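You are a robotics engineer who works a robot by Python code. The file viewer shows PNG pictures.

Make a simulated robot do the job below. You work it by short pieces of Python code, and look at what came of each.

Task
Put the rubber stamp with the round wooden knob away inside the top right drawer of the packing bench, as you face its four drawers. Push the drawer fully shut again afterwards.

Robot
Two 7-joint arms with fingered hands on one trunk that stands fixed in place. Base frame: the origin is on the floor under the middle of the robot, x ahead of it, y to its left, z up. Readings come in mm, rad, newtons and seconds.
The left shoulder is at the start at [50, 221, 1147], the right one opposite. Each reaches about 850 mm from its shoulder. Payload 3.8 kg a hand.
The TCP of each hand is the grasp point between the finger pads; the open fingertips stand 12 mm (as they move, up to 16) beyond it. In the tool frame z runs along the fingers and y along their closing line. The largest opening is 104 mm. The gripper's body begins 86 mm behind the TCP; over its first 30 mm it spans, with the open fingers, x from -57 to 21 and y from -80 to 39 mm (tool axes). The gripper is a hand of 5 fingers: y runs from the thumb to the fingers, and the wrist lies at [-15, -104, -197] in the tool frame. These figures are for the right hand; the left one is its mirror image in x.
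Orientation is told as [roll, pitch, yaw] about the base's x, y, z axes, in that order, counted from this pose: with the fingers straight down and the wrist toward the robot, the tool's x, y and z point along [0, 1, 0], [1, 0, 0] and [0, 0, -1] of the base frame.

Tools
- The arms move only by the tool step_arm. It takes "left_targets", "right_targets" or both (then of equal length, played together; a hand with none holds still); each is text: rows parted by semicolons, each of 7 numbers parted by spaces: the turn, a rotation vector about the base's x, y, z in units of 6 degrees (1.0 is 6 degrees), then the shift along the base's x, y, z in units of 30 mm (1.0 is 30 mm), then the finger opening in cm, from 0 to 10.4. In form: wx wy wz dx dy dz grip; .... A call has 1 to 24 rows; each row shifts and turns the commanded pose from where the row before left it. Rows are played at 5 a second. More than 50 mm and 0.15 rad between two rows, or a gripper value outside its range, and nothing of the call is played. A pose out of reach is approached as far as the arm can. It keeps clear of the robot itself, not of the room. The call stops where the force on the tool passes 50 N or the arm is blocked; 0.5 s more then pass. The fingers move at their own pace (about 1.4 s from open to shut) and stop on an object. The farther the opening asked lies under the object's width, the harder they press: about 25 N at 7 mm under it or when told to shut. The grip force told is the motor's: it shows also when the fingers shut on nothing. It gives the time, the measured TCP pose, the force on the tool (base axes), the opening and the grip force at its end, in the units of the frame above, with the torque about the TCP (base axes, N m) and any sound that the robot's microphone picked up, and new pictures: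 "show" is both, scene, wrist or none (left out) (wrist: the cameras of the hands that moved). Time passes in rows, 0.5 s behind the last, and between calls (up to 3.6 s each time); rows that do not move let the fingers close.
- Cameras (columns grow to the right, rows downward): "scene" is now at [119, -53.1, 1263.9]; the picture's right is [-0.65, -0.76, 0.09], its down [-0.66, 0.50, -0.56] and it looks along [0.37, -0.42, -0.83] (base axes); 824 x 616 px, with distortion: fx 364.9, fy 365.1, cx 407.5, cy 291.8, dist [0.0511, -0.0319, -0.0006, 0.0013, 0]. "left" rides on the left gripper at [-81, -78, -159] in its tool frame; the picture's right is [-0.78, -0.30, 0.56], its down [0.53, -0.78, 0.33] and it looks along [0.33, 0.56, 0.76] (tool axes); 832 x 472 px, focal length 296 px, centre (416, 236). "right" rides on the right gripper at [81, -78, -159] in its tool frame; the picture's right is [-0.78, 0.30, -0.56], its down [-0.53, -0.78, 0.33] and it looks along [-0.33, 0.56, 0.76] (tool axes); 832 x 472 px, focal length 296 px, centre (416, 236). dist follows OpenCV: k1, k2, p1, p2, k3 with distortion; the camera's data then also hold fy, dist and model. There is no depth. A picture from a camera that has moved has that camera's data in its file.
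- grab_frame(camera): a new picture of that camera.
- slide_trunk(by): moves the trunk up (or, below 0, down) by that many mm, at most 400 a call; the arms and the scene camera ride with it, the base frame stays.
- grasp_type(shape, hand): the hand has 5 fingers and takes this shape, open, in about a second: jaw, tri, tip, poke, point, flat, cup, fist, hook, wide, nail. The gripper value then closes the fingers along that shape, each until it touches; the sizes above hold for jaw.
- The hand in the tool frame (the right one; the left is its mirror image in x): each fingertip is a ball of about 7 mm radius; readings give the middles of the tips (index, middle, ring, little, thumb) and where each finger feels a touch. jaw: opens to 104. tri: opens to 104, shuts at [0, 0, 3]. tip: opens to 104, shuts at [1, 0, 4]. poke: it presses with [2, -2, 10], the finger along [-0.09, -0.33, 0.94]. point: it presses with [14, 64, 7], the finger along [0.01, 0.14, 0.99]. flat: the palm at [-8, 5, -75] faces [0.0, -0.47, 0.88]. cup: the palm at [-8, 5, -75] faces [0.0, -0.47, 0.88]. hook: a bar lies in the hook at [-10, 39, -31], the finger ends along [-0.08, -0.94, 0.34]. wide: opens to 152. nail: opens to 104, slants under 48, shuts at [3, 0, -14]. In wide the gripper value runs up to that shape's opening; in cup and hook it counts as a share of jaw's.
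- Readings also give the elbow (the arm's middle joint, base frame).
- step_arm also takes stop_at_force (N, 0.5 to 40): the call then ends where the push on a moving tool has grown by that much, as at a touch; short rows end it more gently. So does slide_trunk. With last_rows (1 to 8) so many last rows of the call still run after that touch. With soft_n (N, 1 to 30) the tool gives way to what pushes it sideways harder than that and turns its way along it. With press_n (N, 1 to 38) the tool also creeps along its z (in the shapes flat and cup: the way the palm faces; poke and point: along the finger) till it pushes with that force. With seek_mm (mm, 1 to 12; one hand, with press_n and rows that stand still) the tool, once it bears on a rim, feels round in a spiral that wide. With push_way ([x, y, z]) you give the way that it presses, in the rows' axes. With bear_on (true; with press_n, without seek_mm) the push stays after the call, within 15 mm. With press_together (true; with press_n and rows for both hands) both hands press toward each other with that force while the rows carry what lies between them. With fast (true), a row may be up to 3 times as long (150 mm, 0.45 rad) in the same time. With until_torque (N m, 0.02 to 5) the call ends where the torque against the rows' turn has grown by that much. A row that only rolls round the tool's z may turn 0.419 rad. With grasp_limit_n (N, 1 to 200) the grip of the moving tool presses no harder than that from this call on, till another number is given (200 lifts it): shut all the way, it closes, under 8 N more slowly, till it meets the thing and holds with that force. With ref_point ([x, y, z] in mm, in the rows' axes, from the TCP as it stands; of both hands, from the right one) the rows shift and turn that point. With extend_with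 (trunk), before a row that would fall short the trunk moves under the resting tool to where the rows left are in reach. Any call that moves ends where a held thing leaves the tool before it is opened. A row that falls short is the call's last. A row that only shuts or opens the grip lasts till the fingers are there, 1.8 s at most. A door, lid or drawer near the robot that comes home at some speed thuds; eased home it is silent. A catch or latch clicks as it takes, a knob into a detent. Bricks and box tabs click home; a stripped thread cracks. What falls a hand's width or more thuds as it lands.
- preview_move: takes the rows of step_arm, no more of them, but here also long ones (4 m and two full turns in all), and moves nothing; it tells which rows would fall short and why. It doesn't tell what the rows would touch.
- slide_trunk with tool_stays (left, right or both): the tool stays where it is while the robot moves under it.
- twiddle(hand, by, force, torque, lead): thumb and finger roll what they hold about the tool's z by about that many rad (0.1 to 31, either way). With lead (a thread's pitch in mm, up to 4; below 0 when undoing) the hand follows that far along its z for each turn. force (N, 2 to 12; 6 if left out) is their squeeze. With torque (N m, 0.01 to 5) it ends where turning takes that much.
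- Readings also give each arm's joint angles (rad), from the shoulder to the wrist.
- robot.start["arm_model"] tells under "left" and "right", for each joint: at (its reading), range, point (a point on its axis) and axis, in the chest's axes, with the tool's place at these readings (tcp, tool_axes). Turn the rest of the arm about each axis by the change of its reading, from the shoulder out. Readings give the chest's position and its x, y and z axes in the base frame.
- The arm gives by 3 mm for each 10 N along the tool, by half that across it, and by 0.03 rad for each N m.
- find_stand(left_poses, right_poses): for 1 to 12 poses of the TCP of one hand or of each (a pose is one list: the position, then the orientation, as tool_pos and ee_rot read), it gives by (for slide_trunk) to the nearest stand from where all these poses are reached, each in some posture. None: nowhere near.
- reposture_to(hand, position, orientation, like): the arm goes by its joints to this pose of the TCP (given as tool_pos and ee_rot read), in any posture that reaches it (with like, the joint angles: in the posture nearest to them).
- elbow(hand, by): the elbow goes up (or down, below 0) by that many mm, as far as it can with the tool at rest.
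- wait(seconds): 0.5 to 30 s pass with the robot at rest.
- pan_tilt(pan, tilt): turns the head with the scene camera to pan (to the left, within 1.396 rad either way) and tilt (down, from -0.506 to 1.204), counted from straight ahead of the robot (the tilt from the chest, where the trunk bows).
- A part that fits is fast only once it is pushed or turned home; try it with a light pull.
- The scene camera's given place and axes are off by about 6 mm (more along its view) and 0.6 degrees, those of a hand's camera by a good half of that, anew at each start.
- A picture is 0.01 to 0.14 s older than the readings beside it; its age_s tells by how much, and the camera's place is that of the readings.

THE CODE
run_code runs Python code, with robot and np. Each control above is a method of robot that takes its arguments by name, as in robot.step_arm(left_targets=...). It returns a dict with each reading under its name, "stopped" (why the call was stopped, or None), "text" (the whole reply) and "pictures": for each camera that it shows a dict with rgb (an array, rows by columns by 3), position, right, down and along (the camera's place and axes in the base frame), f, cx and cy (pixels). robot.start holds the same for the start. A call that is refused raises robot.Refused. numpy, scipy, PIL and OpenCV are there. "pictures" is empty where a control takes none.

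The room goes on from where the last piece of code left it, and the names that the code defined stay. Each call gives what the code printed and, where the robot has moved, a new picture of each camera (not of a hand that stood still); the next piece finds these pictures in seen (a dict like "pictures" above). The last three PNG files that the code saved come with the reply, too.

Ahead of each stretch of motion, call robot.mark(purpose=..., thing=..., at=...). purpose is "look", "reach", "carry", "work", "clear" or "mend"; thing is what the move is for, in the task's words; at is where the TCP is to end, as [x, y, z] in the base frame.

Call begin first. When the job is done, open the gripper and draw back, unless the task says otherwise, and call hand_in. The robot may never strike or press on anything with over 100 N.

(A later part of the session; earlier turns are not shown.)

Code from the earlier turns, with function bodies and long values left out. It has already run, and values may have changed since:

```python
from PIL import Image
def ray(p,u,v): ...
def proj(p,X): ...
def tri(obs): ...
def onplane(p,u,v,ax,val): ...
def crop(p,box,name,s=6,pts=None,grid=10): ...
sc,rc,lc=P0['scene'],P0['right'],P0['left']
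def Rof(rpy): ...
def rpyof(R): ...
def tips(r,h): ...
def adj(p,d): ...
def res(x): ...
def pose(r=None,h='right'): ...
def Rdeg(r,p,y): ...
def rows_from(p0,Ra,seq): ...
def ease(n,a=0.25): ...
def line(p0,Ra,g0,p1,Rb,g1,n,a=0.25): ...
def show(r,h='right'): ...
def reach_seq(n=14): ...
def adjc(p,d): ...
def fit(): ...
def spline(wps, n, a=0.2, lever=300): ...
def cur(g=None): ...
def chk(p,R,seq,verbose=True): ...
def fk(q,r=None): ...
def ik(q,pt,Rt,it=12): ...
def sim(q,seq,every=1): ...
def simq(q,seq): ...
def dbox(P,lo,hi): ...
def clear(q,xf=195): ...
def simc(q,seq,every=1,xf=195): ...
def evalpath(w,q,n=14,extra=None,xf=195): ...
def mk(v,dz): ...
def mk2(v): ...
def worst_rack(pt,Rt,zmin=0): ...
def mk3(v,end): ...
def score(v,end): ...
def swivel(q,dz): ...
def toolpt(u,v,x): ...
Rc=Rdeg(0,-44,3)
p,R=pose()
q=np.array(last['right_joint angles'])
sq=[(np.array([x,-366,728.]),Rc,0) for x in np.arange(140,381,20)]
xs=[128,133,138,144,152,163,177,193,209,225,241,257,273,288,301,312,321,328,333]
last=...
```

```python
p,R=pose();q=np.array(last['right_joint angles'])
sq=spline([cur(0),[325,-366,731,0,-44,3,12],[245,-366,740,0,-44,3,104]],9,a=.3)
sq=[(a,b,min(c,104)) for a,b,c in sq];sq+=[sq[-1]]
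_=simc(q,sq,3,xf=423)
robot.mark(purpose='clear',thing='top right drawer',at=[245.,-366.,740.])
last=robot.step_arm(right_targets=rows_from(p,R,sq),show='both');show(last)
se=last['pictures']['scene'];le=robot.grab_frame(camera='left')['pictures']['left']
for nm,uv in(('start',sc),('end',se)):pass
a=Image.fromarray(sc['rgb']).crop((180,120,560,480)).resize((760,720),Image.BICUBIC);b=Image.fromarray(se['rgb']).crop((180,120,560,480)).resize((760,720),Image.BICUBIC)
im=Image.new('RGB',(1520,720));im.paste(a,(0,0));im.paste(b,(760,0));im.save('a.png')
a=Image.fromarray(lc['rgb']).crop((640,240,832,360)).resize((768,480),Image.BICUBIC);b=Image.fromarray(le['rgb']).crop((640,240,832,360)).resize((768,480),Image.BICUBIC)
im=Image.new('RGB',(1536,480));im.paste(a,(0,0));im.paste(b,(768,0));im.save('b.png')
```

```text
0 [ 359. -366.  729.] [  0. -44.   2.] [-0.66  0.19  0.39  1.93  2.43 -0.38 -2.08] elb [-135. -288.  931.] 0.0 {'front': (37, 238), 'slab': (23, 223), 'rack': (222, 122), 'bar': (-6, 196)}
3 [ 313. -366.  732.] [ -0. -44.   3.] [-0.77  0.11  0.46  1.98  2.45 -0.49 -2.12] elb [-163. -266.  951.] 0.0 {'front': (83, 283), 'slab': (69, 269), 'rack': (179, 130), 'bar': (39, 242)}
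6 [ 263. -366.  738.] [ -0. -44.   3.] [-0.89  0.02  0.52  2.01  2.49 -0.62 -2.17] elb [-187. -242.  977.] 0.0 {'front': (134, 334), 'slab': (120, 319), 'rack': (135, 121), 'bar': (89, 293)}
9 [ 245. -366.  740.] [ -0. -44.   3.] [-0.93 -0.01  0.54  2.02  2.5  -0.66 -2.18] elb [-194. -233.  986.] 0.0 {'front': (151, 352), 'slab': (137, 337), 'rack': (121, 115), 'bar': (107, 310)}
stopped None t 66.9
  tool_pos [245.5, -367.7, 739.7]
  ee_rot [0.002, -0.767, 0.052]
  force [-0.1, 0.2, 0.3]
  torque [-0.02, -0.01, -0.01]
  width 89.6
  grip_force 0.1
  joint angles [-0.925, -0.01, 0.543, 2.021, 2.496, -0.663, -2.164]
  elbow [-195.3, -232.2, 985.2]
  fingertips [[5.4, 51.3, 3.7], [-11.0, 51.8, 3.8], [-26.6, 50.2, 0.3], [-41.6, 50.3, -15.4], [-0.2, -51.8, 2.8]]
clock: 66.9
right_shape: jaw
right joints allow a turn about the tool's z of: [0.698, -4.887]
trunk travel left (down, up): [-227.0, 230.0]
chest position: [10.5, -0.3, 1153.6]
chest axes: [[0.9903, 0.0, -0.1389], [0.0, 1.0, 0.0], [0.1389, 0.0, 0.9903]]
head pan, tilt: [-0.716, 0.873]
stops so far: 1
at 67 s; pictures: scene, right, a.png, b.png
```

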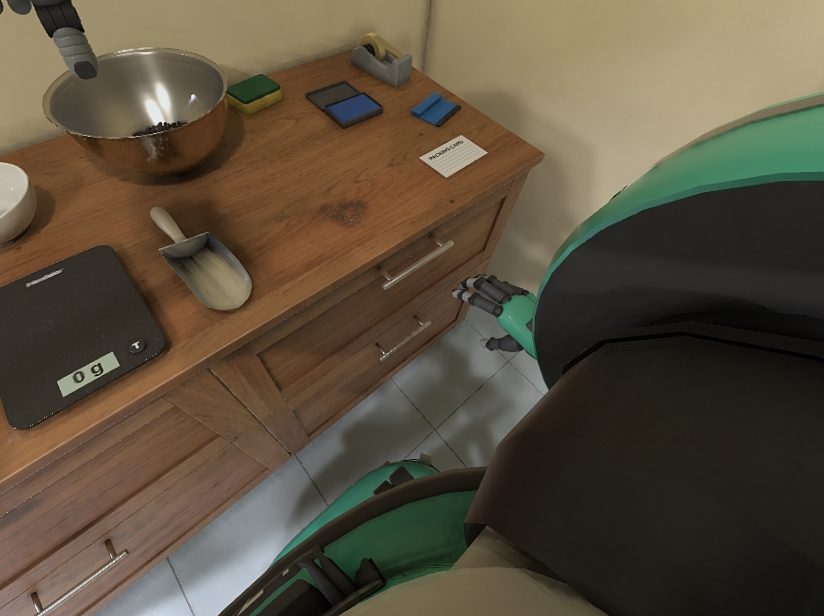

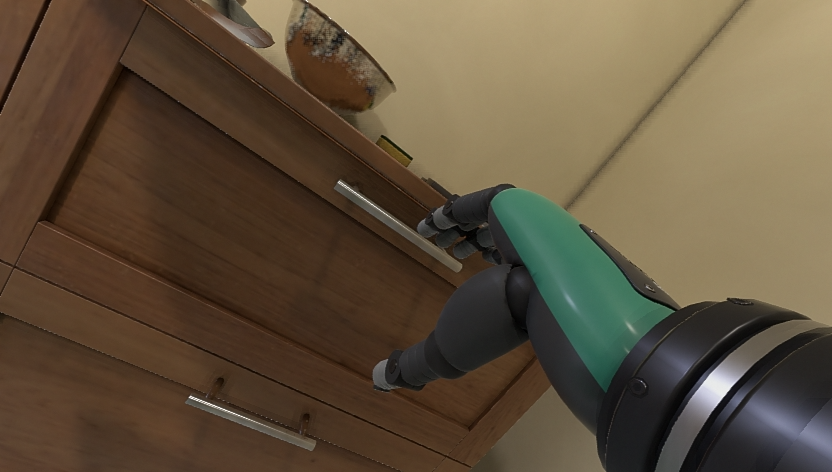

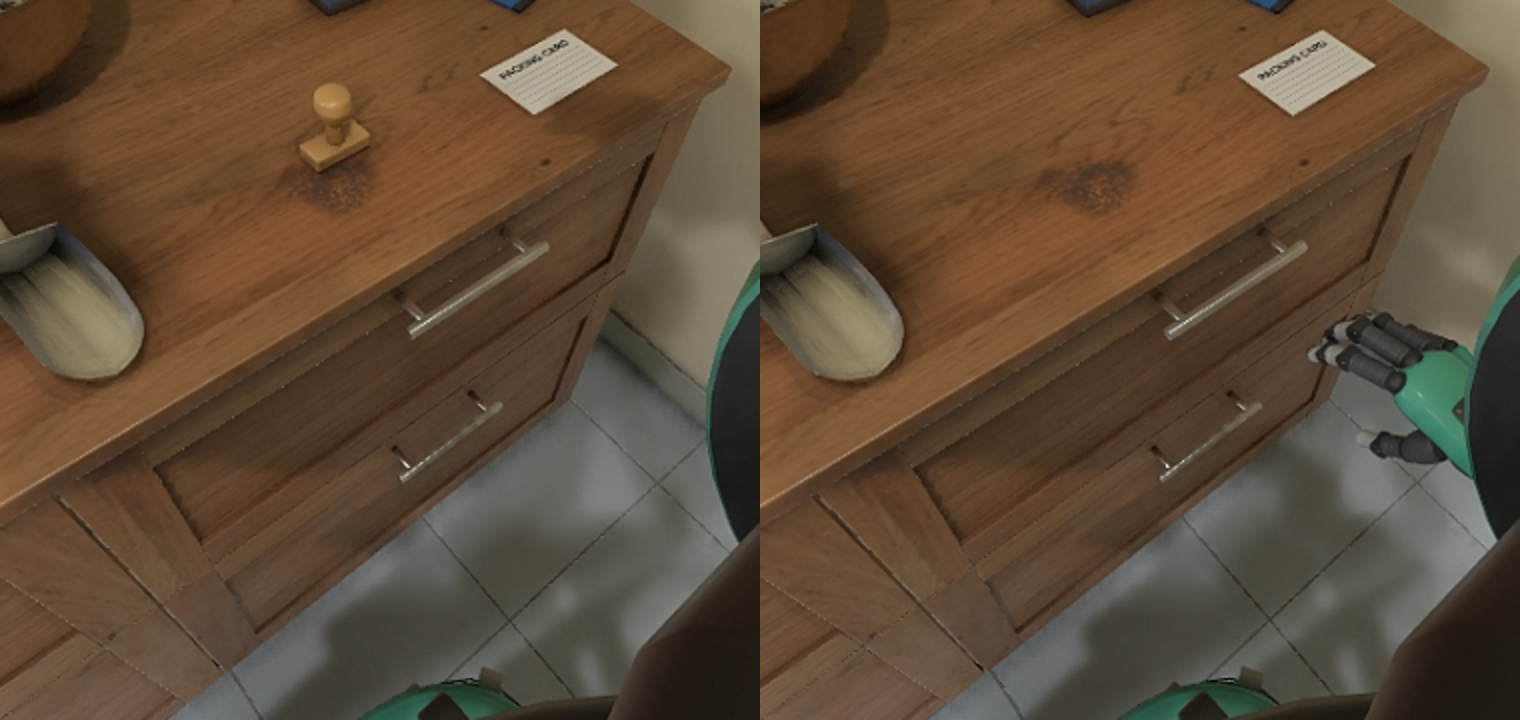

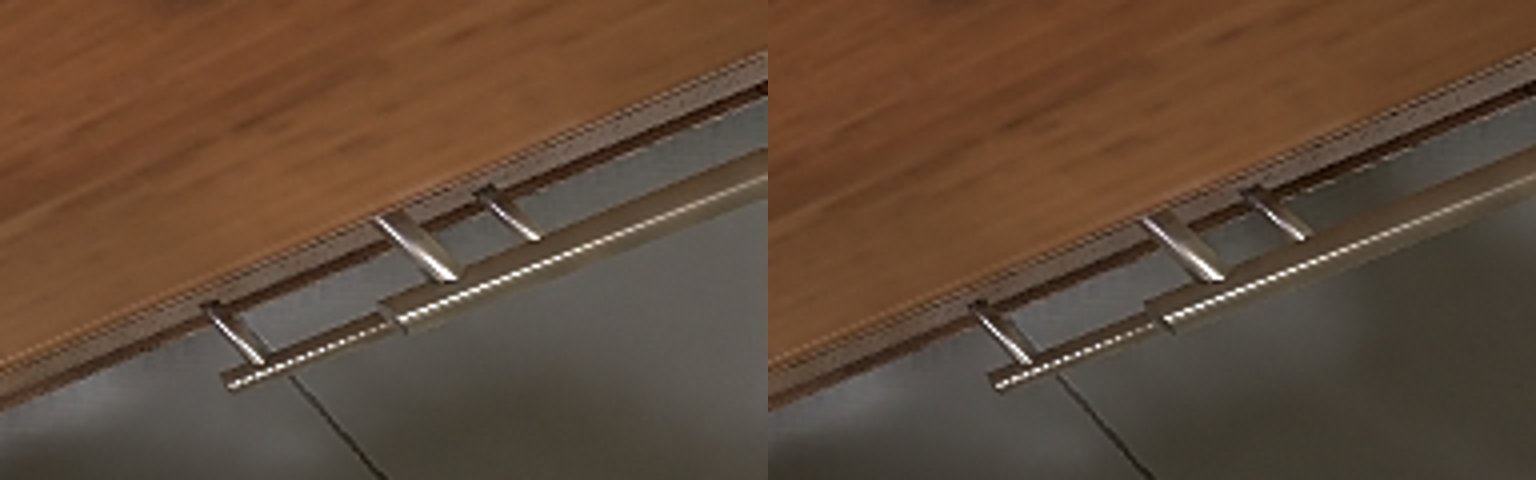

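Request:
hand_in()

```text
Handed in.
```

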